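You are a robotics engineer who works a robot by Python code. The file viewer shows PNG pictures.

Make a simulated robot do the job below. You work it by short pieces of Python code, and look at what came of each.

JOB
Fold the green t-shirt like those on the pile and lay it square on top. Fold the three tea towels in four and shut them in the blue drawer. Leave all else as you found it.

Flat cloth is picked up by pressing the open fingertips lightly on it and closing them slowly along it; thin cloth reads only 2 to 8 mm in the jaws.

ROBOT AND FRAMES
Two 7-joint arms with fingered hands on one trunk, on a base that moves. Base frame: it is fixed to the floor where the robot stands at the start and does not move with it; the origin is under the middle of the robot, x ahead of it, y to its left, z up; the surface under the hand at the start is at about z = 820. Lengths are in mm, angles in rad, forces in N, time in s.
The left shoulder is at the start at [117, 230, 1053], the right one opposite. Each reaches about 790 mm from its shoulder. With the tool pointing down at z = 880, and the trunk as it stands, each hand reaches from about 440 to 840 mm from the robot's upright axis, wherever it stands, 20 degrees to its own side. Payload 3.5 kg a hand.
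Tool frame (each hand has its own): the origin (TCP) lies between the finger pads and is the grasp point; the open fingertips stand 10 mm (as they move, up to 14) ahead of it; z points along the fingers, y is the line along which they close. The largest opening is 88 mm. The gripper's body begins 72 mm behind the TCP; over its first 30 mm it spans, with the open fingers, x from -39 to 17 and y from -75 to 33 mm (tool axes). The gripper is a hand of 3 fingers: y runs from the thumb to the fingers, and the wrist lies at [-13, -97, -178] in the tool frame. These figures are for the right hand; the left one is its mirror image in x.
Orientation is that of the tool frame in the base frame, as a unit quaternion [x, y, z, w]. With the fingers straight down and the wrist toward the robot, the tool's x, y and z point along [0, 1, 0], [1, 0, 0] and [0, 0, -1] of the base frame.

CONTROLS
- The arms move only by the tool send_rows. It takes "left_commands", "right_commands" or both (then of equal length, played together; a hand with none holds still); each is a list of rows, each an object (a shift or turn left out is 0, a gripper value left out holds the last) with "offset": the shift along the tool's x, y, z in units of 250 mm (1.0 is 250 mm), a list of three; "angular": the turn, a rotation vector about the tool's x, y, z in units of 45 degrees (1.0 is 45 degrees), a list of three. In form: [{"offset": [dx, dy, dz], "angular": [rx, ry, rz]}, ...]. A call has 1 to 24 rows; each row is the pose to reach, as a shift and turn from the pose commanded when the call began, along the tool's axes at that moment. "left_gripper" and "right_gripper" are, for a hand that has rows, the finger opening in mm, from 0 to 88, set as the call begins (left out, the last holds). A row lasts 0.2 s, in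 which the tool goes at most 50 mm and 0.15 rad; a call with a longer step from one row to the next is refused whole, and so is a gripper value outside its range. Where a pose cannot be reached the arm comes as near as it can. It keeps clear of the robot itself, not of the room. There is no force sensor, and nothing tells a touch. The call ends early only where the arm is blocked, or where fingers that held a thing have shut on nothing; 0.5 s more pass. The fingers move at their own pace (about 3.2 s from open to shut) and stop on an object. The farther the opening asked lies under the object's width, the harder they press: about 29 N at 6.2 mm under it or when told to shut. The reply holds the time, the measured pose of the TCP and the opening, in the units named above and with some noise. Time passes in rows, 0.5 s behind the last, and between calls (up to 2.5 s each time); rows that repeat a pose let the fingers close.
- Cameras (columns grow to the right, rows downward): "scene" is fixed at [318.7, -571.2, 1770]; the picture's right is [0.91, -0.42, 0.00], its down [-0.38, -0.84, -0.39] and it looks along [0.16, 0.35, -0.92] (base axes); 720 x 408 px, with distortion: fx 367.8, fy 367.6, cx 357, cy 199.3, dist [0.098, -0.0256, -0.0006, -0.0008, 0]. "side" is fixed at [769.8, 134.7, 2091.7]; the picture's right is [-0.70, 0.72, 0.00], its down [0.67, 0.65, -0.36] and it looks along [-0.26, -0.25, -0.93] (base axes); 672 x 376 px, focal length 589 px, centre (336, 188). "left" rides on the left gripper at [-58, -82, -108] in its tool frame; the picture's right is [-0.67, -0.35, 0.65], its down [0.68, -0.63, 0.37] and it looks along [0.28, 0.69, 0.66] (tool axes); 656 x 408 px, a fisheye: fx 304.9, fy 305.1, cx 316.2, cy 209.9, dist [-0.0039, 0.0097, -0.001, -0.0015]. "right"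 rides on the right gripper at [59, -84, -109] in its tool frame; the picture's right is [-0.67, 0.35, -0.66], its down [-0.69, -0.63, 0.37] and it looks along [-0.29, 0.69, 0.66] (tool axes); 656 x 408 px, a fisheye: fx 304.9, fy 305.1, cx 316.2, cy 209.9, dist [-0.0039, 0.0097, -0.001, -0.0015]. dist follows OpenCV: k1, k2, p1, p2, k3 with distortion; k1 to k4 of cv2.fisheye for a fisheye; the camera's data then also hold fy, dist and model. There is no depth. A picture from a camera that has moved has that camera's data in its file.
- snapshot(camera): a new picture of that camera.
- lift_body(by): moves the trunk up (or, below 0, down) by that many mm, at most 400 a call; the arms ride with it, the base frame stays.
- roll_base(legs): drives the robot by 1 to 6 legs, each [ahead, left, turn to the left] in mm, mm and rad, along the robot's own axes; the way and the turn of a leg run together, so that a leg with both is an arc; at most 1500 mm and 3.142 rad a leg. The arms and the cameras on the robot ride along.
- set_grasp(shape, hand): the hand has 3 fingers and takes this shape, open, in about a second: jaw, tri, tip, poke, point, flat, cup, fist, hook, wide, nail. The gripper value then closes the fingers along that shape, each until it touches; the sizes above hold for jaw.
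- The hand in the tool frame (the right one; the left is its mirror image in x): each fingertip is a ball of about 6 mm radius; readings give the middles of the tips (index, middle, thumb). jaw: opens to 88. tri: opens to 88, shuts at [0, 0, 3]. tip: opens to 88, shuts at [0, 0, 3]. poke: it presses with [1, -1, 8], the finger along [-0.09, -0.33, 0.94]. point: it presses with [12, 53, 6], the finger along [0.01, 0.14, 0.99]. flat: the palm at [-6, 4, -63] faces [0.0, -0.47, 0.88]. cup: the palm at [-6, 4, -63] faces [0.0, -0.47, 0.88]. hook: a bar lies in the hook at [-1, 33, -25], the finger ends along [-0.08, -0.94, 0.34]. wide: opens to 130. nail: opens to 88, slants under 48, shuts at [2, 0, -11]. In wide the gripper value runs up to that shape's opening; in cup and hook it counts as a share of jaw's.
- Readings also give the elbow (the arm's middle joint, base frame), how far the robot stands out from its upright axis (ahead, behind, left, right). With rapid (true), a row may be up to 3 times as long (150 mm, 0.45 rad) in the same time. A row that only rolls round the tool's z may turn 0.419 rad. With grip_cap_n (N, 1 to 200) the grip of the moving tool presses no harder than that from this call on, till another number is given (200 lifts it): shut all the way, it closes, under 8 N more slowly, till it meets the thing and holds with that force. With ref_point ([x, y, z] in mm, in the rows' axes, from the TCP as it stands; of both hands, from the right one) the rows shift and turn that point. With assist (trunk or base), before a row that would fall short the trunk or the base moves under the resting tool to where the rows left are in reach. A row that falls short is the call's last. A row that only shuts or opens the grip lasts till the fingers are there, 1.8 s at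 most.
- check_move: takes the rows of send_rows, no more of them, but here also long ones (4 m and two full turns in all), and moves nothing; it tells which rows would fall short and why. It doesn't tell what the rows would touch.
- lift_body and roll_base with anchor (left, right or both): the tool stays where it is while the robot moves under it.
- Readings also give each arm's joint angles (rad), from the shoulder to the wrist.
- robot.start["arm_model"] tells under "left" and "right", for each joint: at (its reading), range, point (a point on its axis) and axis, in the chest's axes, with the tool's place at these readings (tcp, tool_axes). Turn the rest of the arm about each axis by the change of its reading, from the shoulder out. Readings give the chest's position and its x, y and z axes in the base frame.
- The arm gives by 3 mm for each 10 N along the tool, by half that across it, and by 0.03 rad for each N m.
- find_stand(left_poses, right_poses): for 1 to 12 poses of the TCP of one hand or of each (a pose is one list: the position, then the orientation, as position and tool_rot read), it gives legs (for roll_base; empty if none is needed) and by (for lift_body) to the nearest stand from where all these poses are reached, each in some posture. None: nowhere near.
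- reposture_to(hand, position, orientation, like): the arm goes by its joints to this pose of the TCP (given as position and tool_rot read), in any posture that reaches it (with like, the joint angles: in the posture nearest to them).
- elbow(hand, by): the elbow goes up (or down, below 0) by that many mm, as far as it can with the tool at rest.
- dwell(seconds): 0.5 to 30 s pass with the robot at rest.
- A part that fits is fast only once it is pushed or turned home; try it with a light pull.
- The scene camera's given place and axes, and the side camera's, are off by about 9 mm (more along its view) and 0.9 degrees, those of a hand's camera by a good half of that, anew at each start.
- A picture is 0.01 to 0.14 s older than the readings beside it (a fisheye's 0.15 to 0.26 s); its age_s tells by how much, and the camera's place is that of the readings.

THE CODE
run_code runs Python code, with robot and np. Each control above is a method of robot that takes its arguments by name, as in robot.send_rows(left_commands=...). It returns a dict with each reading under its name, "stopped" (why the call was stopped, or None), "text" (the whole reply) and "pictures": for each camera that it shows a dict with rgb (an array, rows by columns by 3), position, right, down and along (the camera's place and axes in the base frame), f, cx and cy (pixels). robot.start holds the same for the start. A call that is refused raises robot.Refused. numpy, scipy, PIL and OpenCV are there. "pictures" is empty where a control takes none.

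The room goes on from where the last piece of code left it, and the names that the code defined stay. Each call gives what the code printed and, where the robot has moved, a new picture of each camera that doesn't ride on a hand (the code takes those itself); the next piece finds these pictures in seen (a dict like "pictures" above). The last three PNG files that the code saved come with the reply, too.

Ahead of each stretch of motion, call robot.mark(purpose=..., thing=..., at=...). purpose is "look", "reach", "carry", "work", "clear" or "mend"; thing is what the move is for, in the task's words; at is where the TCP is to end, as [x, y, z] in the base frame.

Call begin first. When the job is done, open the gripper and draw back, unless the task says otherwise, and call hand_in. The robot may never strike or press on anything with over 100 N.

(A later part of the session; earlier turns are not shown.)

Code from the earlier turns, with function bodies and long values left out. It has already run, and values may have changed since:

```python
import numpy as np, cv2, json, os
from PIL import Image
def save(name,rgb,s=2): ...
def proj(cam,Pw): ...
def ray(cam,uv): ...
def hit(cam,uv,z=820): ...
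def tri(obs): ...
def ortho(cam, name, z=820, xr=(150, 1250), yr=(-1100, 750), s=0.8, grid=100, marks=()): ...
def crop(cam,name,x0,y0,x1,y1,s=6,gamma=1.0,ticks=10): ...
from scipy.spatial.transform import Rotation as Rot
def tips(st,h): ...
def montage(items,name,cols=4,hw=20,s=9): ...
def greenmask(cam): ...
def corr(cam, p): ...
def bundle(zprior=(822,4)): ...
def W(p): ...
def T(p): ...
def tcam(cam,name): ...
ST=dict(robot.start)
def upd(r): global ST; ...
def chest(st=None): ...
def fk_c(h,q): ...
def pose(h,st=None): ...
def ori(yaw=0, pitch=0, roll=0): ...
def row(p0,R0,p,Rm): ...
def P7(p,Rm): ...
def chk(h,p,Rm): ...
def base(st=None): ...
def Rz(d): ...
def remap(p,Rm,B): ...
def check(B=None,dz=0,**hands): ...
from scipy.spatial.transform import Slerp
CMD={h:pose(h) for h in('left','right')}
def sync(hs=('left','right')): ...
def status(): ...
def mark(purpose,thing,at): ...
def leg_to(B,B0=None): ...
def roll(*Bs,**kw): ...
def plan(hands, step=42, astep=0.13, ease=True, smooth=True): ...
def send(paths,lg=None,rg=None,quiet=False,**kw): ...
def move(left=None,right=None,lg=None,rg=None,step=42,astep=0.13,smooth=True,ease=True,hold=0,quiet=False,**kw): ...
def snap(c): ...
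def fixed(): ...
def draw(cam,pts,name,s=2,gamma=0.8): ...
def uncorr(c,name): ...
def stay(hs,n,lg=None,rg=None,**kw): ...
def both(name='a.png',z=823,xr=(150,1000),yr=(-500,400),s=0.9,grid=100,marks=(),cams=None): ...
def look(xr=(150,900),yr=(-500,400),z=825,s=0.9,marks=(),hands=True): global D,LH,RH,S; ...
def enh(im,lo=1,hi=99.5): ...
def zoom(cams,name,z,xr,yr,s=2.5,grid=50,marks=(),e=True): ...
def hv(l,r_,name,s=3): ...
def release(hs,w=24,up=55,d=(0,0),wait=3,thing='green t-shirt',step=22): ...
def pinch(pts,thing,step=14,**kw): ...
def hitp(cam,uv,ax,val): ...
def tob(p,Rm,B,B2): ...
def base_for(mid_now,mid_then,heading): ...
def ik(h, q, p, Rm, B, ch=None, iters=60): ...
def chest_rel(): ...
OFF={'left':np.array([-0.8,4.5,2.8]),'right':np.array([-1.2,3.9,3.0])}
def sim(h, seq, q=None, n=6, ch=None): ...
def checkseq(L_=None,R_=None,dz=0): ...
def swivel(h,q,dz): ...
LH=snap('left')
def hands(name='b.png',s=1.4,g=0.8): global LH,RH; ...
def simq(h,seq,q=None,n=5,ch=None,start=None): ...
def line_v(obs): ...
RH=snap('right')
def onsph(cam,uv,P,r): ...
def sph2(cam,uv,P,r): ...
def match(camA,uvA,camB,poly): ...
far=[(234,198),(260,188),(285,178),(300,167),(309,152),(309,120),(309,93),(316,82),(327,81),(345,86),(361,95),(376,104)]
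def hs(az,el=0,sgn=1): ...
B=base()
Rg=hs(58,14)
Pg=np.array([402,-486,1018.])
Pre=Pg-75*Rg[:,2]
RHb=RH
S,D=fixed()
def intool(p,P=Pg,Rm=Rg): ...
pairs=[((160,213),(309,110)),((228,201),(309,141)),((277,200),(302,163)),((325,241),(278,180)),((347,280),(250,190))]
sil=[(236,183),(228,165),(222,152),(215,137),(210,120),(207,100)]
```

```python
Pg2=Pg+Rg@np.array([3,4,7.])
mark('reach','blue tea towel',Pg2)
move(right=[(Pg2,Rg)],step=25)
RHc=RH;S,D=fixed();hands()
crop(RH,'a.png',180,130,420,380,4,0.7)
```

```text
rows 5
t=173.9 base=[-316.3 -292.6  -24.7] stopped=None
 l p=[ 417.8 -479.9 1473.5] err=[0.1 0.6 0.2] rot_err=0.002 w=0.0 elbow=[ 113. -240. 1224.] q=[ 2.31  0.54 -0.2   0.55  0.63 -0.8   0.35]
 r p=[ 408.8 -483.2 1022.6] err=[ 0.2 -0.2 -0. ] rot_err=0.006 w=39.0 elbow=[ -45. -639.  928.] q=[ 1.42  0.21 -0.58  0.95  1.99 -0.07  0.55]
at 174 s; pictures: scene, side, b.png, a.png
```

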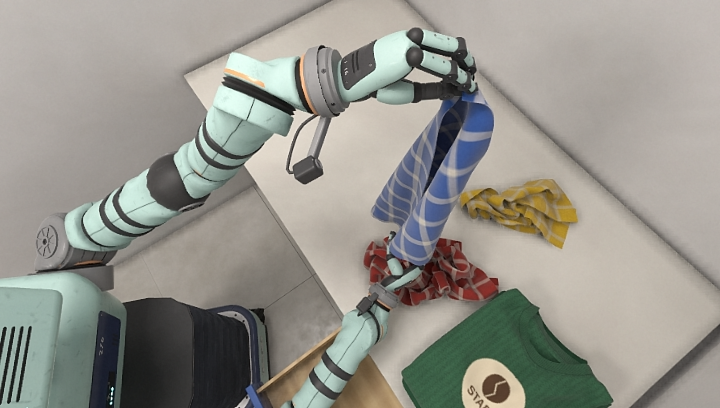

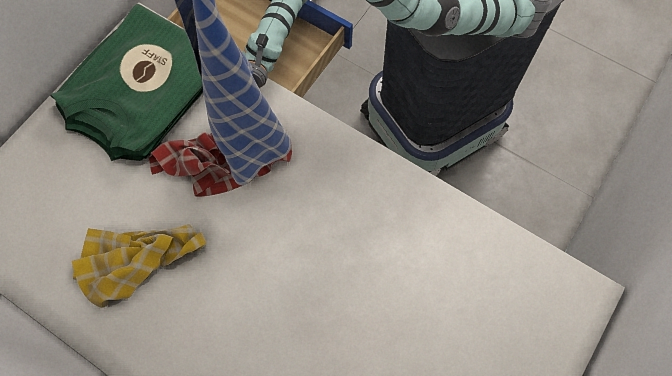

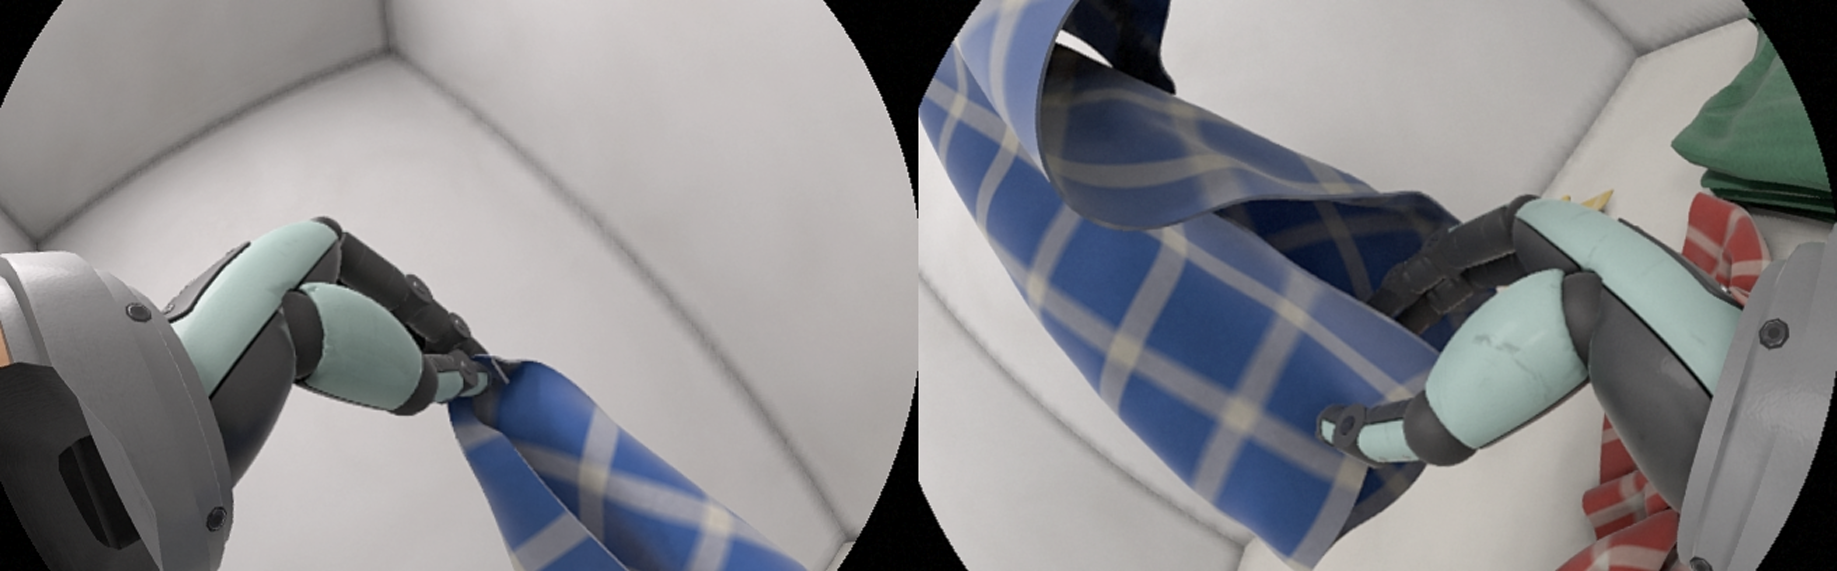

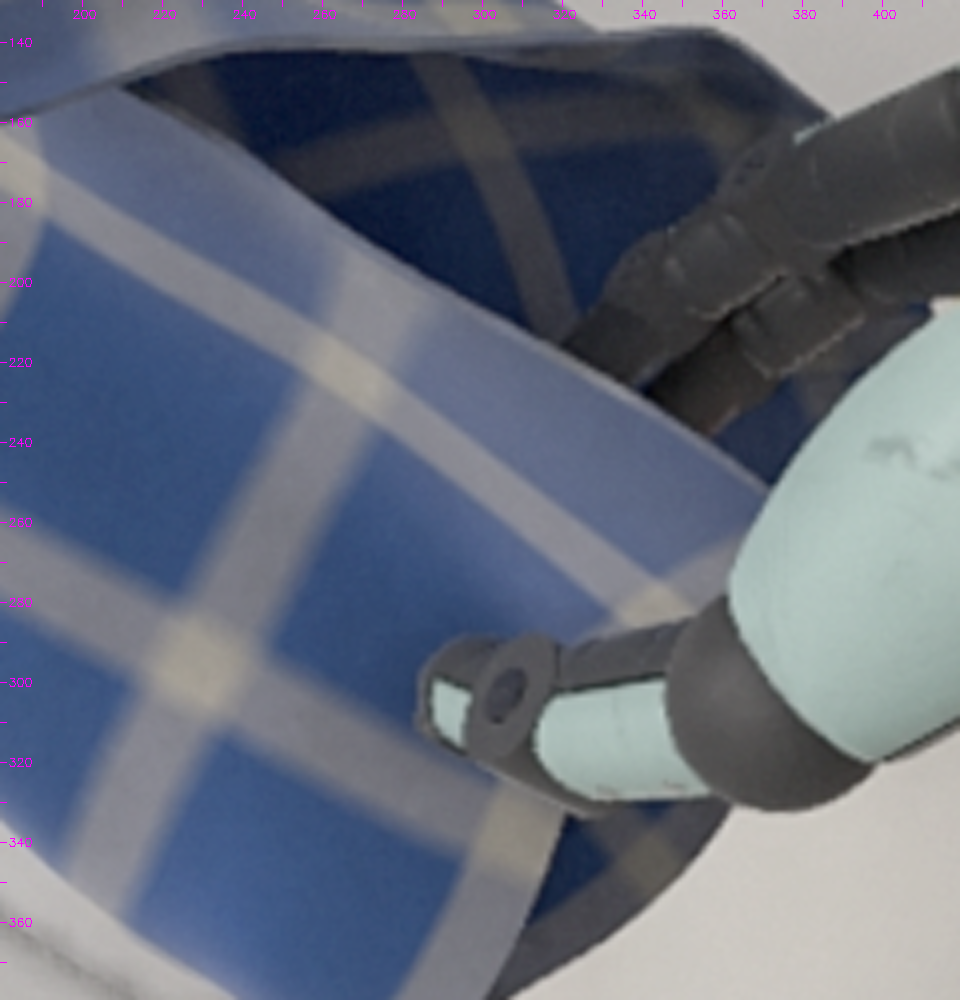

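```python
for nm,obs in dict(cross1=[(RH,(343,283)),(RHc,(256,298)),(RHb,(261,142))],cross2=[(RH,(266,224)),(RHc,(202,255)),(RHb,(286,120))],edge2=[(RH,(276,195)),(RHc,(203,239))],cross4=[(RH,(229,296)),(RHc,(182,301)),(RHb,(264.5,102))]).items():
    p,e=tri(obs);print(nm,p.round(0),np.round(e,1),'tool',intool(p,Pg2))
print(match(RHc,(275,295.5),RH,[(320,217),(372,252),(400,272)]))
m=match(RHc,(275,295.5),RH,[(320,217),(372,252),(400,272)]);print(intool(m[1],Pg2))
```

```text
cross1 [ 411. -478. 1007.] [1.5 0.4 1.6] tool [-17.  -1.   1.]
cross2 [ 415. -480. 1055.] [1.9 0.6 2.4] tool [30.  3. 14.]
edge2 [ 399. -501. 1058.] [0.6 0.6] tool [ 39.   2. -11.]
cross4 [ 421. -427. 1050.] [1.7 0.3 1.4] tool [ 14. -19.  59.]
(0.5, array([ 378., -509., 1004.]), array([400., 272.]))
[ -9. -12. -42.]
at 174 s; pictures: none, as the robot has not moved
```

```python
Pg3=Pg2+Rg@np.array([-5,-1,-7.])
mark('work','blue tea towel',Pg3)
send({'right':[((Pg2+Pg3)/2,Rg)]+[(Pg3,Rg)]*7},rg=0)
hands()
crop(RH,'a.png',180,130,420,380,4,0.7);
```

```text
rows 8
t=175.9 base=[-316.3 -292.6  -24.7] stopped=None
 l p=[ 417.8 -479.8 1473.4] err=[0.1 0.7 0.1] rot_err=0.002 w=0.0 elbow=[ 113. -240. 1224.] q=[ 2.31  0.54 -0.2   0.55  0.63 -0.8   0.36]
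 r p=[ 404.6 -487.5 1016.3] err=[-0.2 -0.3  0.2] rot_err=0.006 w=0.0 elbow=[ -48. -642.  921.] q=[ 1.4   0.22 -0.58  0.97  1.98 -0.07  0.55]
at 176 s; pictures: scene, side, b.png, a.png
```

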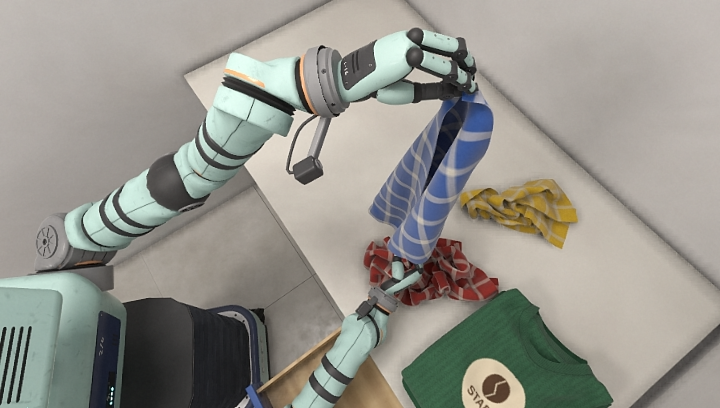

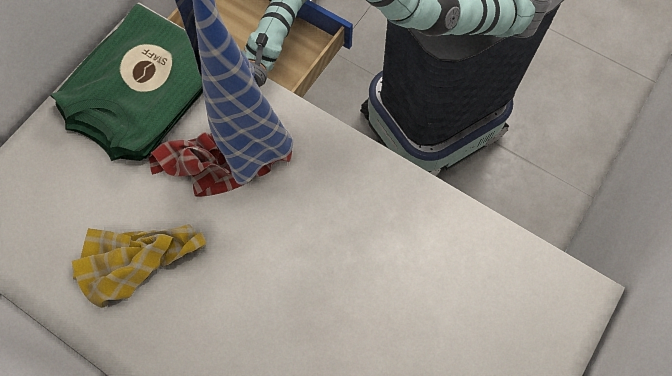

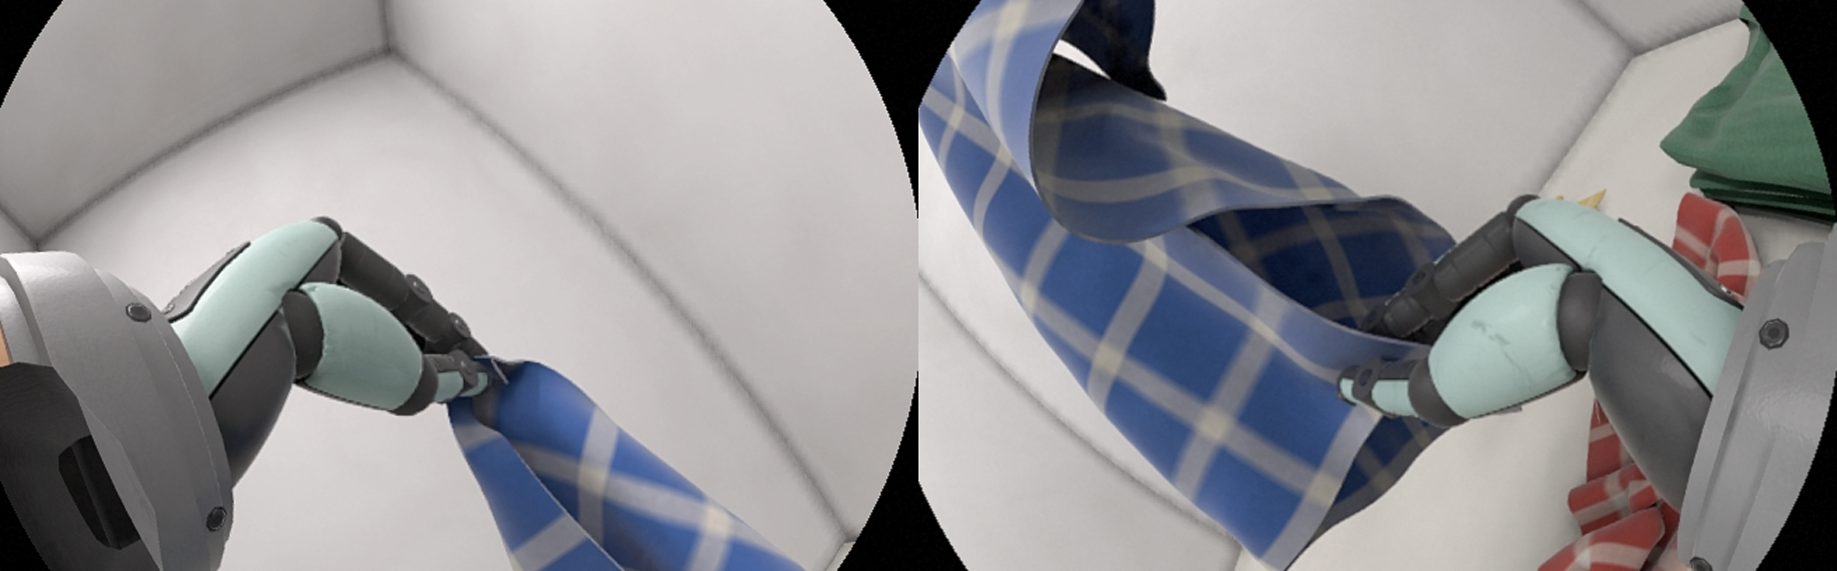

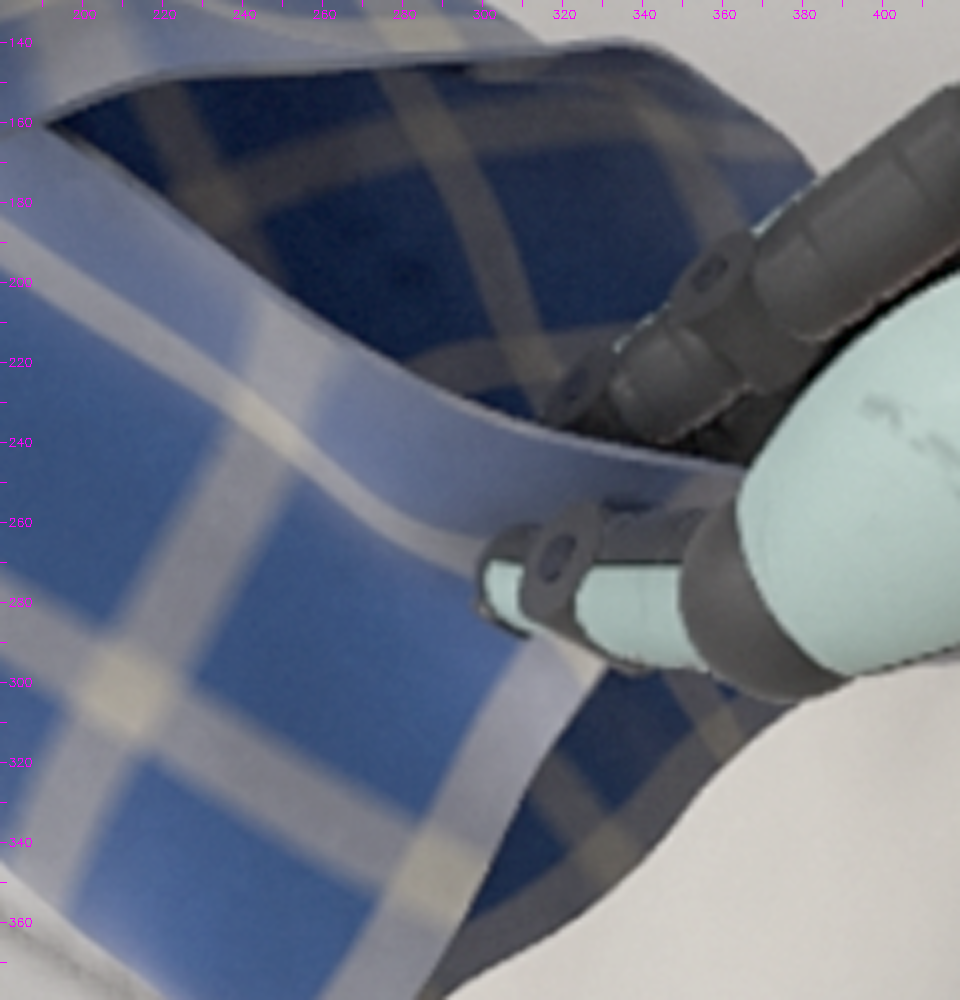

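```python
B=base();B1=(-110,-235,0)
RL=ori(-12,30,-12);RR=ori(12,30,12)
Lh=tob(np.array([310,105,1235.]),RL,B1,B);Rh=tob(np.array([310,-340,1235.]),RR,B1,B)
print(Lh[0],Rh[0])
def slerp(Ra,Rb,t): return Slerp([0,1],Rot.from_matrix([Ra,Rb]))([t]).as_matrix()[0]
Lp=[((400,-380,1455),slerp(CMD['left'][1],Lh[1],.3)),((325,-250,1355),slerp(CMD['left'][1],Lh[1],.7)),Lh]
Rp=[((330,-560,1072),slerp(CMD['right'][1],Rh[1],.25)),((175,-590,1175),slerp(CMD['right'][1],Rh[1],.7)),Rh]
sim('left',[(B,p,R) for p,R in Lp]+[(B1,(310,105,1150),RL),(B1,(560,105,985),RL),(B1,(400,105,840),RL)])
sim('right',[(B,p,R) for p,R in Rp]+[(B1,(310,-340,1150),RR),(B1,(560,-340,985),RR),(B1,(400,-340,840),RR)])
print(check(left=Lp,right=Rp))
P_=plan({'left':Lp,'right':Rp});print([int(np.linalg.norm(a[0]-b[0])) for a,b in zip(P_['left'],P_['right'])])
```

```text
[ 207.41228459 -159.59266784 1235.        ] [  21.1474376  -563.73423558 1235.        ]
l [ 400 -380 1455] e=0 elbow [ 148. -186. 1200.] v -229..-186 zmin 1199 wrist [ 246. -242. 1464.] [ 2.19  0.71 -0.03  0.89  0.96 -1.38  0.44]
l [ 325 -250 1355] e=0 elbow [ 180. -104. 1131.] v -174..-104 zmin 1131 wrist [ 191. -105. 1418.] [ 1.88  0.93  0.22  1.45  1.65 -2.25  0.98]
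l [ 207. -160. 1235.] e=0 elbow [ 134.   50. 1057.] v -82..50 zmin 1057 wrist [  98.  -14. 1335.] [ 1.25  1.35  0.56  1.94  2.45 -2.38  1.46]
l [ 310  105 1150] e=0 elbow [158. 255. 970.] v 255..264 zmin 970 wrist [ 150.  191. 1250.] [ 0.96  1.12  0.79  2.19  2.42 -2.44  1.47]
l [560 105 985] e=0 elbow [274.  12. 899.] v 9..222 zmin 890 wrist [ 400.  191. 1085.] [ 1.31  0.19  0.96  1.66  1.12 -2.18  0.15]
l [400 105 840] e=0 elbow [162. -36. 781.] v -36..2 zmin 781 wrist [240. 191. 940.] [ 0.87 -0.11  1.18  2.2   1.59 -2.46  0.18]
r [ 330 -560 1072] e=0 elbow [-111. -776. 1108.] v -776..-696 zmin 963 wrist [ 147. -658. 1066.] [ 1.91  0.93 -1.55  1.51  2.52  0.29  0.5 ]
r [ 175 -590 1175] e=93 elbow [-241. -715. 1305.] v -778..-715 zmin 1157 wrist [  14. -651. 1188.] [ 2.95  1.07 -2.55  2.    2.84  0.12  0.35]
r [  21. -564. 1235.] e=0 elbow [-337. -782. 1251.] v -782..-710 zmin 1251 wrist [-160. -573. 1336.] [ 2.95  1.54 -1.62  2.23  1.98 -1.32  1.67]
r [ 310 -340 1150] e=0 elbow [  81. -703. 1230.] v -703..-692 zmin 1230 wrist [ 149. -424. 1251.] [ 2.84  1.6  -1.68  2.49  1.7  -1.23  1.88]
r [ 560 -340  985] e=0 elbow [ 228. -641. 1163.] v -698..-641 zmin 1163 wrist [ 399. -424. 1086.] [ 2.13  1.19 -1.81  1.87  0.73 -0.67  1.91]
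r [ 400 -340  840] e=0 elbow [ 220. -681. 1068.] v -681..-653 zmin 1068 wrist [ 239. -424.  941.] [ 1.67  1.24 -1.77  2.43  0.26 -1.3   2.43]
every row is in reach
[448, 437, 432, 427, 420, 414, 410, 408, 410, 415, 422, 428, 435, 442, 444]
at 179 s; pictures: scene, side
```

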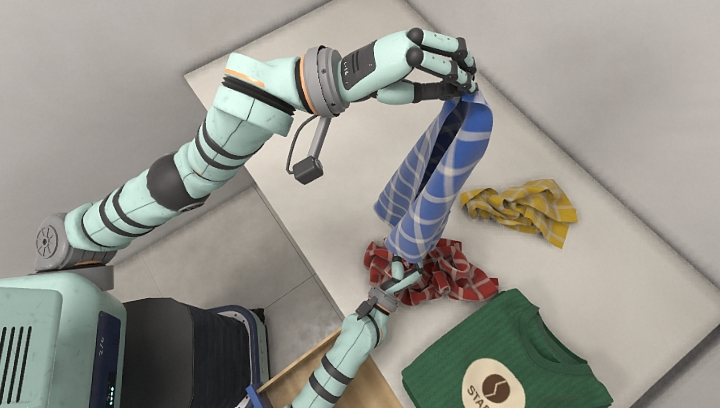

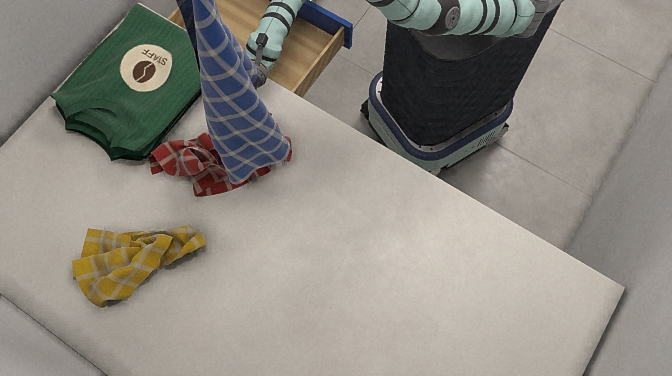

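```python
B1=(-175,-235,0)
for pl,rl,yl in [(15,-12,-20),(30,-25,-30),(30,0,-12)]:
    print('--',pl,rl,yl)
    RL=ori(yl,pl,rl);Lh=tob(np.array([320,105,1235.]),RL,B1,B)
    Lp=[((400,-380,1455),slerp(CMD['left'][1],Lh[1],.3)),((350,-260,1355),slerp(CMD['left'][1],Lh[1],.7)),Lh]
    sim('left',[(B,p,R) for p,R in Lp]+[(B1,(320,105,1150),RL),(B1,(560,105,985),RL),(B1,(400,105,840),ori(yl,30,rl))])
for pr,t1,t2 in [(15,.4,.8),(30,.45,.85)]:
    print('--',pr)
    RR=ori(12,pr,12);Rh=tob(np.array([320,-340,1235.]),RR,B1,B)
    Rp=[((345,-560,1072),slerp(CMD['right'][1],Rh[1],t1)),((230,-595,1175),slerp(CMD['right'][1],Rh[1],t2)),Rh]
    sim('right',[(B,p,R) for p,R in Rp]+[(B1,(320,-340,1150),RR),(B1,(560,-340,985),RR),(B1,(400,-340,840),ori(12,30,12))],n=12)
```

```text
-- 15 -12 -20
l [ 400 -380 1455] e=0 elbow [ 132. -187. 1225.] v -229..-187 zmin 1211 wrist [ 252. -237. 1481.] [ 2.29  0.7  -0.02  0.73  1.   -1.43  0.36]
l [ 350 -260 1355] e=0 elbow [ 165. -129. 1177.] v -177..-129 zmin 1177 wrist [ 241. -114. 1454.] [ 2.07  0.87  0.21  1.08  1.65 -2.38  0.86]
l [ 276. -191. 1235.] e=0 elbow [ 1.590e+02 -1.000e+00  1.099e+03] v -118..-1 zmin 1099 wrist [ 210.  -54. 1377.] [ 1.6   1.26  0.13  1.51  2.55 -2.58  1.36]
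l [ 320  105 1150] e=0 elbow [ 132.  236. 1015.] v 231..236 zmin 1015 wrist [ 203.  202. 1292.] [ 1.23  1.14  0.4   1.77  2.47 -2.55  1.35]
l [560 105 985] e=0 elbow [229.  78. 981.] v 67..207 zmin 959 wrist [ 443.  202. 1127.] [ 1.49  0.51  0.71  0.98  1.08 -2.01  0.1 ]
l [400 105 840] e=0 elbow [110.  15. 787.] v 15..67 zmin 787 wrist [253. 213. 940.] [ 0.86  0.07  1.    1.89  1.52 -2.21  0.03]
-- 30 -25 -30
l [ 400 -380 1455] e=0 elbow [ 144. -179. 1209.] v -227..-179 zmin 1204 wrist [ 267. -221. 1465.] [ 2.22  0.73  0.02  0.78  1.11 -1.36  0.3 ]
l [ 350 -260 1355] e=0 elbow [ 175. -104. 1146.] v -168..-104 zmin 1146 wrist [ 273.  -77. 1415.] [ 1.94  0.94  0.27  1.09  1.81 -2.11  0.69]
l [ 276. -191. 1235.] e=0 elbow [ 167.   -7. 1047.] v -91..-7 zmin 1047 wrist [ 252.   -4. 1321.] [ 1.4   1.15  0.43  1.47  2.52 -2.29  1.03]
l [ 320  105 1150] e=0 elbow [136. 221. 965.] v 221..227 zmin 965 wrist [ 220.  265. 1236.] [ 1.11  0.99  0.62  1.69  2.47 -2.28  0.99]
l [560 105 985] e=0 elbow [ 219.  119. 1011.] v 108..197 zmin 941 wrist [ 460.  265. 1071.] [ 1.53  0.67  0.81  0.54  1.42 -1.93 -0.23]
l [400 105 840] e=0 elbow [120.  76. 805.] v 76..104 zmin 805 wrist [300. 265. 926.] [ 0.87  0.29  0.94  1.55  1.95 -2.39  0.2 ]
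-- 30 0 -12
l [ 400 -380 1455] e=0 elbow [ 147. -188. 1200.] v -229..-188 zmin 1200 wrist [ 239. -249. 1465.] [ 2.19  0.71 -0.05  0.91  0.92 -1.39  0.44]
l [ 350 -260 1355] e=0 elbow [ 179. -120. 1135.] v -177..-120 zmin 1135 wrist [ 200. -133. 1422.] [ 1.91  0.89  0.17  1.41  1.46 -2.19  0.83]
l [ 276. -191. 1235.] e=0 elbow [1.620e+02 1.000e+00 1.064e+03] v -107..1 zmin 1064 wrist [ 141.  -74. 1341.] [ 1.44  1.21  0.3   1.87  2.14 -2.45  1.31]
l [ 320  105 1150] e=0 elbow [134. 227. 978.] v 227..233 zmin 978 wrist [ 149.  155. 1256.] [ 1.13  1.04  0.51  2.11  2.06 -2.45  1.29]
l [560 105 985] e=0 elbow [198.  68. 894.] v 68..186 zmin 891 wrist [ 388.  155. 1091.] [ 1.21  0.39  0.57  1.46  0.93 -1.66  0.07]
l [400 105 840] e=0 elbow [ 49.  37. 755.] v 37..65 zmin 755 wrist [229. 155. 946.] [ 0.61  0.12  0.67  2.09  1.11 -1.71  0.01]
-- 15
r [ 345 -560 1072] e=0 elbow [-102. -746. 1161.] v -747..-678 zmin 948 wrist [ 169. -662. 1110.] [ 2.15  0.87 -1.8   1.37  2.55  0.04  0.67]
r [ 230 -595 1175] e=0 elbow [-215. -694. 1310.] v -743..-694 zmin 1181 wrist [  69. -650. 1293.] [ 2.9   0.97 -2.37  1.56  2.61 -0.45  0.8 ]
r [  89. -595. 1235.] e=0 elbow [-293. -752. 1285.] v -752..-692 zmin 1285 wrist [ -60. -611. 1377.] [ 2.95  1.32 -1.86  1.81  2.27 -1.26  1.3 ]
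r [ 320 -340 1150] e=0 elbow [  44. -663. 1264.] v -663..-645 zmin 1264 wrist [ 191. -417. 1293.] [ 2.87  1.4  -1.92  2.08  1.99 -1.08  1.46]
r [ 560 -340  985] e=0 elbow [ 196. -576. 1175.] v -659..-576 zmin 1175 wrist [ 431. -417. 1127.] [ 2.2   0.95 -1.9   1.33  1.78 -0.56  0.97]
r [ 400 -340  840] e=0 elbow [ 164. -672. 1066.] v -672..-583 zmin 1066 wrist [ 239. -424.  941.] [ 1.67  1.2  -1.7   2.2   0.26 -1.06  2.31]
-- 30
r [ 345 -560 1072] e=0 elbow [-103. -738. 1176.] v -743..-679 zmin 949 wrist [ 160. -648. 1104.] [ 2.22  0.86 -1.91  1.44  2.66  0.24  0.41]
r [ 230 -595 1175] e=77 elbow [-200. -658. 1322.] v -734..-658 zmin 1197 wrist [  67. -619. 1223.] [ 2.95  0.83 -2.55  1.76  2.84  0.02  0.39]
r [  89. -595. 1235.] e=0 elbow [-315. -771. 1266.] v -771..-660 zmin 1266 wrist [ -92. -604. 1336.] [ 2.95  1.44 -1.84  2.05  1.85 -1.07  1.49]
r [ 320 -340 1150] e=0 elbow [  36. -684. 1245.] v -684..-671 zmin 1245 wrist [ 159. -424. 1251.] [ 2.84  1.5  -1.9   2.29  1.51 -1.    1.75]
r [ 560 -340  985] e=0 elbow [ 188. -602. 1165.] v -679..-602 zmin 1165 wrist [ 399. -424. 1086.] [ 2.16  1.03 -1.9   1.54  0.78 -0.44  1.79]
r [ 400 -340  840] e=0 elbow [ 165. -672. 1066.] v -672..-613 zmin 1066 wrist [ 239. -424.  941.] [ 1.67  1.2  -1.7   2.2   0.26 -1.06  2.32]
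at 179 s; pictures: none, as the robot has not moved
```

```python
def fk_t(h,q,B=None,ch=None):
    B=base() if B is None else B
    cpos,cRm=ch or chest_rel();Rb=Rz(B[2]);o=Rb@cpos+[B[0],B[1],0];Rc_=Rb@cRm
    x,Rx,pts,ax=fk_c(h,np.array(q,float));x=x+Rx@OFF[h]
    return Rc_@x+o,Rc_@Rx,pts@Rc_.T+o
def qtarget(h,p,Rm,B,ez,q0):
    q,e,pts=ik(h,q0,p,Rm,B,iters=150);q=swivel(h,q,ez-pts[3][2]);q,e,pts=ik(h,q,p,Rm,B);return q,e,pts[3]
def jpath(h,qT,ts):
    q0=np.array(ST[h+'_joint angles']);return [fk_t(h,q0+(qT-q0)*t)[:2] for t in ts]
def eul(Rm):
    # yaw,pitch,roll of ori()
    R0=np.array([[0,1,0],[1,0,0],[0,0,-1.]]).T
    y=Rm[:,1];yaw=np.degrees(np.arctan2(y[1],y[0]));pit=np.degrees(np.arcsin(y[2]))
    M=ori(yaw,pit).T@Rm;return np.round([yaw,pit,np.degrees(np.arctan2(M[0,2],M[2,2]))])
RR=ori(12,15,12);Rh=tob(np.array([320,-340,1235.]),RR,B1,B)
qR,e,el=qtarget('right',*Rh,B,1100,[1.5,1.3,-.3,1.9,2.2,-2,1.2]);print(qR.round(2),e,el)
Jp=jpath('right',qR,[.25,.5,.75,1])
for p,R_ in Jp: print(p.round(0),eul(R_))
Rp=[((345,-555,1055),Jp[0][1]),((270,-590,1115),Jp[1][1]),((180,-600,1180),Jp[2][1]),Rh]
sim('right',[(B,p,R) for p,R in Rp]+[(B1,(320,-340,1150),RR),(B1,(560,-340,985),RR),(B1,(400,-340,840),ori(12,30,12))],n=8);
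RL=ori(-20,15,-12);Lh=tob(np.array([320,105,1235.]),RL,B1,B)
qL,e,el=qtarget('left',*Lh,B,1190,[1.6,1.26,.13,1.5,2.5,-2.5,1.36]);print(qL.round(2),e,el)
Jl=jpath('left',qL,[.25,.5,.75,1])
for p,R_ in Jl: print(p.round(0),eul(R_))
Lp=[((405,-410,1455),Jl[0][1]),((375,-330,1400),Jl[1][1]),((330,-255,1325),Jl[2][1]),Lh]
sim('left',[(B,p,R) for p,R in Lp]+[(B1,(320,105,1150),RL),(B1,(560,105,985),RL),(B1,(400,105,840),ori(-20,30,-12))],n=8);
```

```text
[ 1.92  0.78 -0.21  1.79  2.43 -2.84  2.21] 0.21839120402449894 [ -94.38802038 -752.38590003 1129.48615458]
[ 310. -428. 1127.] [-1.  3. 95.]
[ 197. -427. 1161.] [14. -4. 70.]
[ 126. -492. 1171.] [ 6. -6. 38.]
[  89. -595. 1235.] [-13.  15.  12.]
r [ 345 -555 1055] e=0 elbow [ -38. -675.  987.] v -677..-652 zmin 918 wrist [ 242. -732. 1025.] [ 1.57  0.35 -0.31  0.59  2.51 -1.22  0.54]
r [ 270 -590 1115] e=0 elbow [ -41. -691. 1091.] v -698..-683 zmin 996 wrist [ 219. -783. 1172.] [ 1.87  0.51 -0.44  0.4   2.61 -1.88  0.82]
r [ 180 -600 1180] e=0 elbow [-103. -760. 1133.] v -760..-711 zmin 1083 wrist [ 107. -729. 1325.] [ 1.93  0.86 -0.62  1.13  2.47 -1.95  1.23]
r [  89. -595. 1235.] e=0 elbow [-185. -791. 1191.] v -792..-770 zmin 1137 wrist [ -61. -611. 1377.] [ 2.14  1.16 -0.72  1.8   2.17 -1.99  1.69]
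r [ 320 -340 1150] e=0 elbow [ 153. -662. 1146.] v -662..-637 zmin 1146 wrist [ 191. -417. 1293.] [ 1.91  1.23 -0.68  2.07  2.01 -1.84  1.74]
r [ 560 -340  985] e=0 elbow [ 221. -580. 1018.] v -658..-580 zmin 1018 wrist [ 431. -417. 1127.] [ 1.55  0.78 -0.69  1.32  1.36 -1.31  0.98]
r [ 400 -340  840] e=0 elbow [ 104. -671.  883.] v -671..-601 zmin 883 wrist [ 239. -424.  941.] [ 0.85  0.92 -0.67  2.18  0.54 -1.16  1.45]
[ 2.9   1.78 -1.88  1.55  2.6  -1.56  0.59] 0.002666396219794517 [  45.32894001   90.34624716 1190.68558239]
[ 339. -392. 1561.] [-57.  72.  22.]
[ 308. -327. 1524.] [-59.  59.  25.]
[ 310. -254. 1400.] [-48.  39.  10.]
[ 276. -191. 1235.] [-45.  15. -12.]
l [ 405 -410 1455] e=0 elbow [ 168. -185. 1154.] v -232..-185 zmin 1154 wrist [ 251. -277. 1413.] [ 2.02  0.71 -0.12  1.09  0.81 -1.02  0.33]
l [ 375 -330 1400] e=0 elbow [ 182. -121. 1125.] v -177..-121 zmin 1125 wrist [ 218. -194. 1400.] [ 1.87  0.9  -0.04  1.41  1.16 -1.47  0.41]
l [ 330 -255 1325] e=0 elbow [ 172.  -52. 1124.] v -113..-52 zmin 1124 wrist [ 188. -125. 1402.] [ 1.8   1.13 -0.02  1.54  1.73 -2.02  0.78]
l [ 276. -191. 1235.] e=0 elbow [ 133.   37. 1115.] v -41..37 zmin 1115 wrist [ 210.  -54. 1377.] [ 1.59  1.45 -0.07  1.51  2.48 -2.22  1.09]
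l [ 320  105 1150] e=0 elbow [  80.  271. 1042.] v 256..271 zmin 1042 wrist [ 203.  202. 1292.] [ 1.1   1.38  0.29  1.76  2.36 -2.09  1.04]
l [560 105 985] e=0 elbow [203. 143. 981.] v 143..260 zmin 968 wrist [ 443.  202. 1127.] [ 1.36  0.77  0.18  0.97  1.51 -1.74  0.2 ]
l [400 105 840] e=0 elbow [ 21. 150. 782.] v 150..171 zmin 782 wrist [253. 213. 940.] [ 0.49  0.51  0.51  1.87  1.58 -1.51  0.05]
at 179 s; pictures: none, as the robot has not moved
```

```python
Lp=[((405,-420,1458),slerp(CMD['left'][1],Lh[1],.2)),((375,-335,1400),Jl[1][1]),((330,-255,1320),Jl[2][1]),Lh]
Rp=[((335,-545,1065),slerp(Jp[0][1],Rg,.3)),((255,-580,1130),Jp[1][1]),((170,-595,1195),Jp[2][1]),Rh]
sim('right',[(B,p,R) for p,R in Rp],n=8);sim('left',[(B,p,R) for p,R in Lp],n=8)
P_=plan({'left':Lp,'right':Rp});print([int(np.linalg.norm(a[0]-b[0])) for a,b in zip(P_['left'],P_['right'])])
c=check(left=Lp,right=Rp);print(c)
if 'short' not in c and 'REF' not in c:
    mark('work','blue tea towel',Rh[0])
    move(left=Lp,right=Rp)
    S,D=fixed();hands()
```

```text
r [ 335 -545 1065] e=0 elbow [ -70. -711.  945.] v -711..-660 zmin 922 wrist [ 205. -702. 1026.] [ 1.4   0.46 -0.46  1.06  2.34 -0.75  0.66]
r [ 255 -580 1130] e=0 elbow [ -57. -720. 1078.] v -733..-720 zmin 959 wrist [ 204. -773. 1187.] [ 1.81  0.61 -0.58  0.67  2.7  -1.74  0.89]
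r [ 170 -595 1195] e=0 elbow [-116. -764. 1153.] v -764..-731 zmin 1083 wrist [  97. -724. 1340.] [ 2.01  0.92 -0.74  1.14  2.55 -1.88  1.21]
r [  89. -595. 1235.] e=0 elbow [-200. -792. 1203.] v -792..-773 zmin 1157 wrist [ -61. -611. 1377.] [ 2.21  1.21 -0.82  1.8   2.17 -1.89  1.65]
l [ 405 -420 1458] e=0 elbow [ 135. -206. 1212.] v -234..-206 zmin 1210 wrist [ 251. -281. 1465.] [ 2.25  0.65 -0.08  0.76  0.88 -1.24  0.38]
l [ 375 -335 1400] e=0 elbow [ 183. -141. 1121.] v -199..-141 zmin 1121 wrist [ 218. -199. 1400.] [ 1.87  0.82  0.04  1.4   1.1  -1.53  0.38]
l [ 330 -255 1320] e=0 elbow [ 179.  -72. 1115.] v -134..-72 zmin 1115 wrist [ 188. -125. 1397.] [ 1.78  1.04  0.08  1.55  1.7  -2.14  0.8 ]
l [ 276. -191. 1235.] e=0 elbow [ 141.   26. 1110.] v -60..26 zmin 1110 wrist [ 210.  -54. 1377.] [ 1.59  1.39 -0.    1.51  2.49 -2.32  1.16]
[447, 433, 422, 413, 405, 397, 391, 385, 382, 381, 383, 388, 395, 403, 411, 421, 431, 441, 444]
every row is in reach
rows 19
t=183.9 base=[-316.3 -292.6  -24.7] stopped=None
 l p=[ 274.4 -189.8 1233.6] err=[-1.2  1.2 -1.4] rot_err=0.008 w=0.0 elbow=[ 138.   28. 1111.] q=[ 1.58  1.4  -0.    1.52  2.48 -2.3   1.17]
 r p=[  87.2 -594.  1236.2] err=[-2.1  1.1  1.2] rot_err=0.009 w=0.0 elbow=[-185. -791. 1191.] q=[ 2.14  1.15 -0.7   1.81  2.16 -2.    1.71]
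at 185 s; pictures: scene, side, b.png
```

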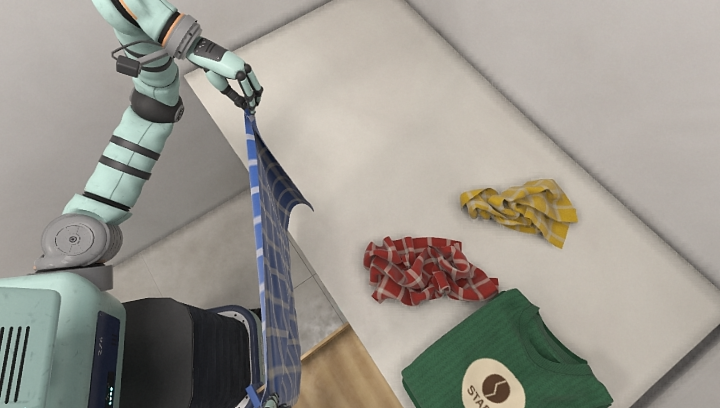

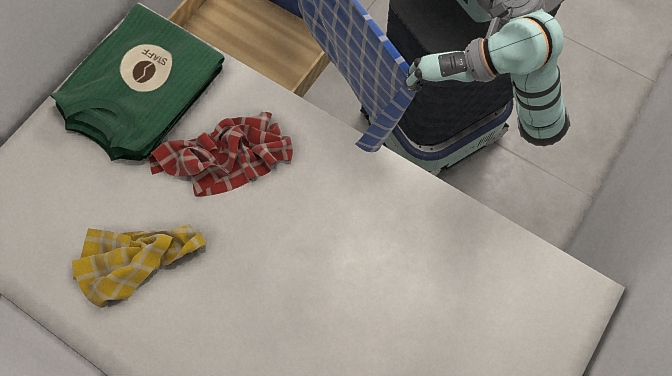

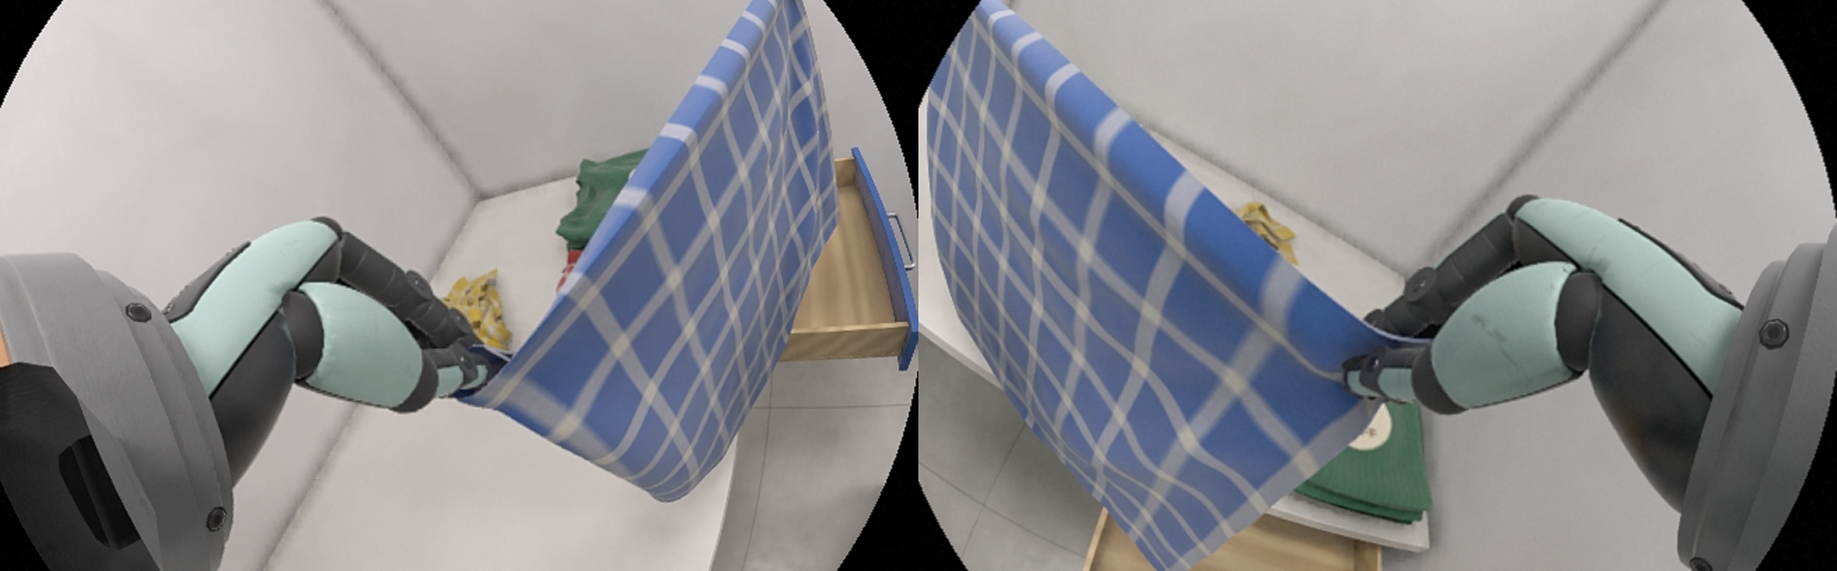

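```python
hands();S,D=fixed()
a=crop(LH,None,290,170,450,330,4,0.7);b=crop(RH,None,220,150,380,310,4,0.7)
Image.fromarray(np.hstack([a,b])).save('a.png')
a=crop(S,None,220,80,330,240,5,0.8);b=crop(D,None,290,0,440,160,5,0.7)
Image.fromarray(np.hstack([a,b])).save('c.png')
```

```text
at 188 s; pictures: b.png, a.png, c.png
```

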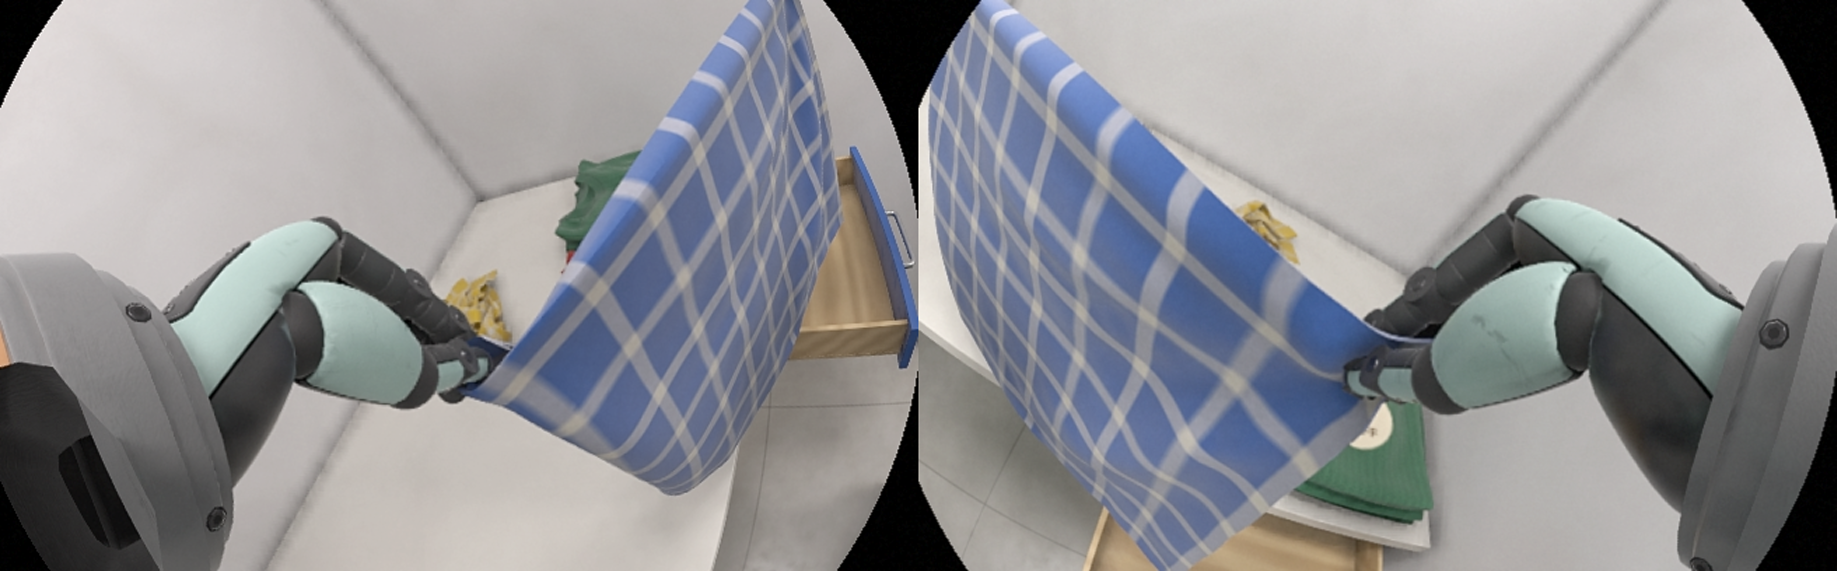

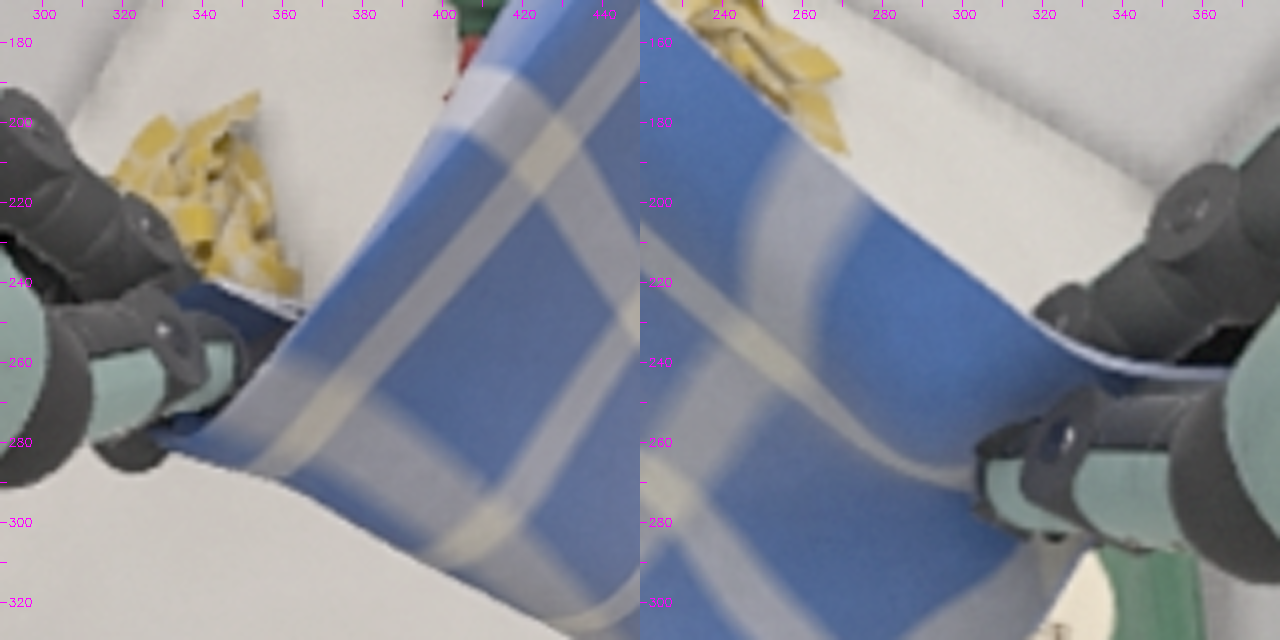

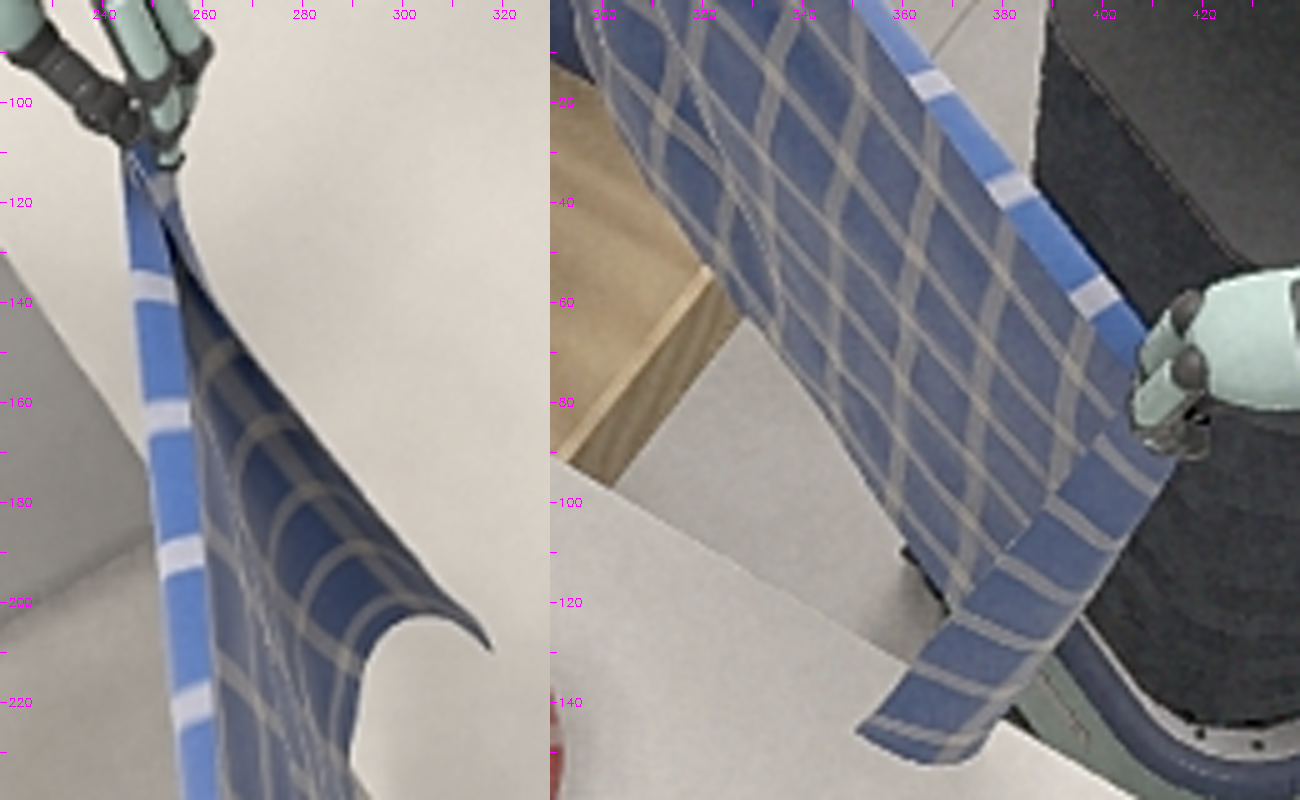

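```python
RL0=ori(-20,15,-12)
for e_ in [(45,-5,-35),(60,-15,-30),(70,-25,-25)]:
    RL=ori(*e_);print(e_)
    seq=[(B1,(320,105,1235),RL0),(B1,(330,112,1190),RL),(B1,(560,112,985),RL),(B1,(400,112,840),ori(45,-5,-40))]
    sim('left',seq,n=10)
    print(checkseq(seq))
```

```text
(45, -5, -35)
l [ 320  105 1235] e=0 elbow [ 106.  247. 1110.] v 247..247 zmin 1110 wrist [ 203.  202. 1377.] [ 1.59  1.39 -0.01  1.51  2.49 -2.31  1.16]
l [ 330  112 1190] e=0 elbow [  41.  272. 1135.] v 252..274 zmin 1106 wrist [ 186.  130. 1339.] [ 1.61  1.67 -0.38  1.83  2.29 -2.17  2.37]
l [560 112 985] e=0 elbow [ 167.  199. 1007.] v 199..272 zmin 1007 wrist [ 416.  130. 1134.] [ 1.33  1.06 -0.42  1.3   1.38 -1.6   1.83]
l [400 112 840] e=0 elbow [  4. 288. 953.] v 214..288 zmin 953 wrist [247. 138. 978.] [ 0.44  1.32 -0.16  2.06  1.09 -1.23  2.17]
every row is in reach
(60, -15, -30)
l [ 320  105 1235] e=0 elbow [ 106.  247. 1110.] v 247..247 zmin 1110 wrist [ 203.  202. 1377.] [ 1.59  1.39 -0.01  1.51  2.49 -2.31  1.16]
l [ 330  112 1190] e=0 elbow [  59.  254. 1164.] v 253..266 zmin 1110 wrist [ 212.  112. 1361.] [ 2.    1.61 -0.79  1.73  2.54 -2.49  2.83]
l [560 112 985] e=0 elbow [ 186.  179. 1044.] v 179..254 zmin 1044 wrist [ 442.  112. 1156.] [ 1.53  1.04 -0.64  1.15  1.53 -1.81  2.15]
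l [400 112 840] e=0 elbow [   9.  297. 1006.] v 200..297 zmin 1002 wrist [247. 138. 978.] [ 0.54  1.5  -0.38  2.07  1.05 -1.06  2.3 ]
every row is in reach
(70, -25, -25)
l [ 320  105 1235] e=0 elbow [ 106.  247. 1110.] v 247..247 zmin 1110 wrist [ 203.  202. 1377.] [ 1.59  1.39 -0.01  1.51  2.49 -2.31  1.16]
l [ 330  112 1190] e=0 elbow [  56.  243. 1192.] v 243..261 zmin 1113 wrist [ 238.  119. 1376.] [ 2.32  1.59 -1.21  1.59  2.73 -2.53  2.98]
l [560 112 985] e=0 elbow [ 195.  160. 1092.] v 160..242 zmin 1092 wrist [ 468.  119. 1171.] [ 1.76  1.05 -1.02  0.91  1.85 -1.79  2.24]
l [400 112 840] e=0 elbow [  23.  292. 1070.] v 190..292 zmin 1063 wrist [247. 138. 978.] [ 0.98  1.69 -0.96  2.09  0.93 -0.86  2.49]
every row is in reach
at 188 s; pictures: scene, side
```

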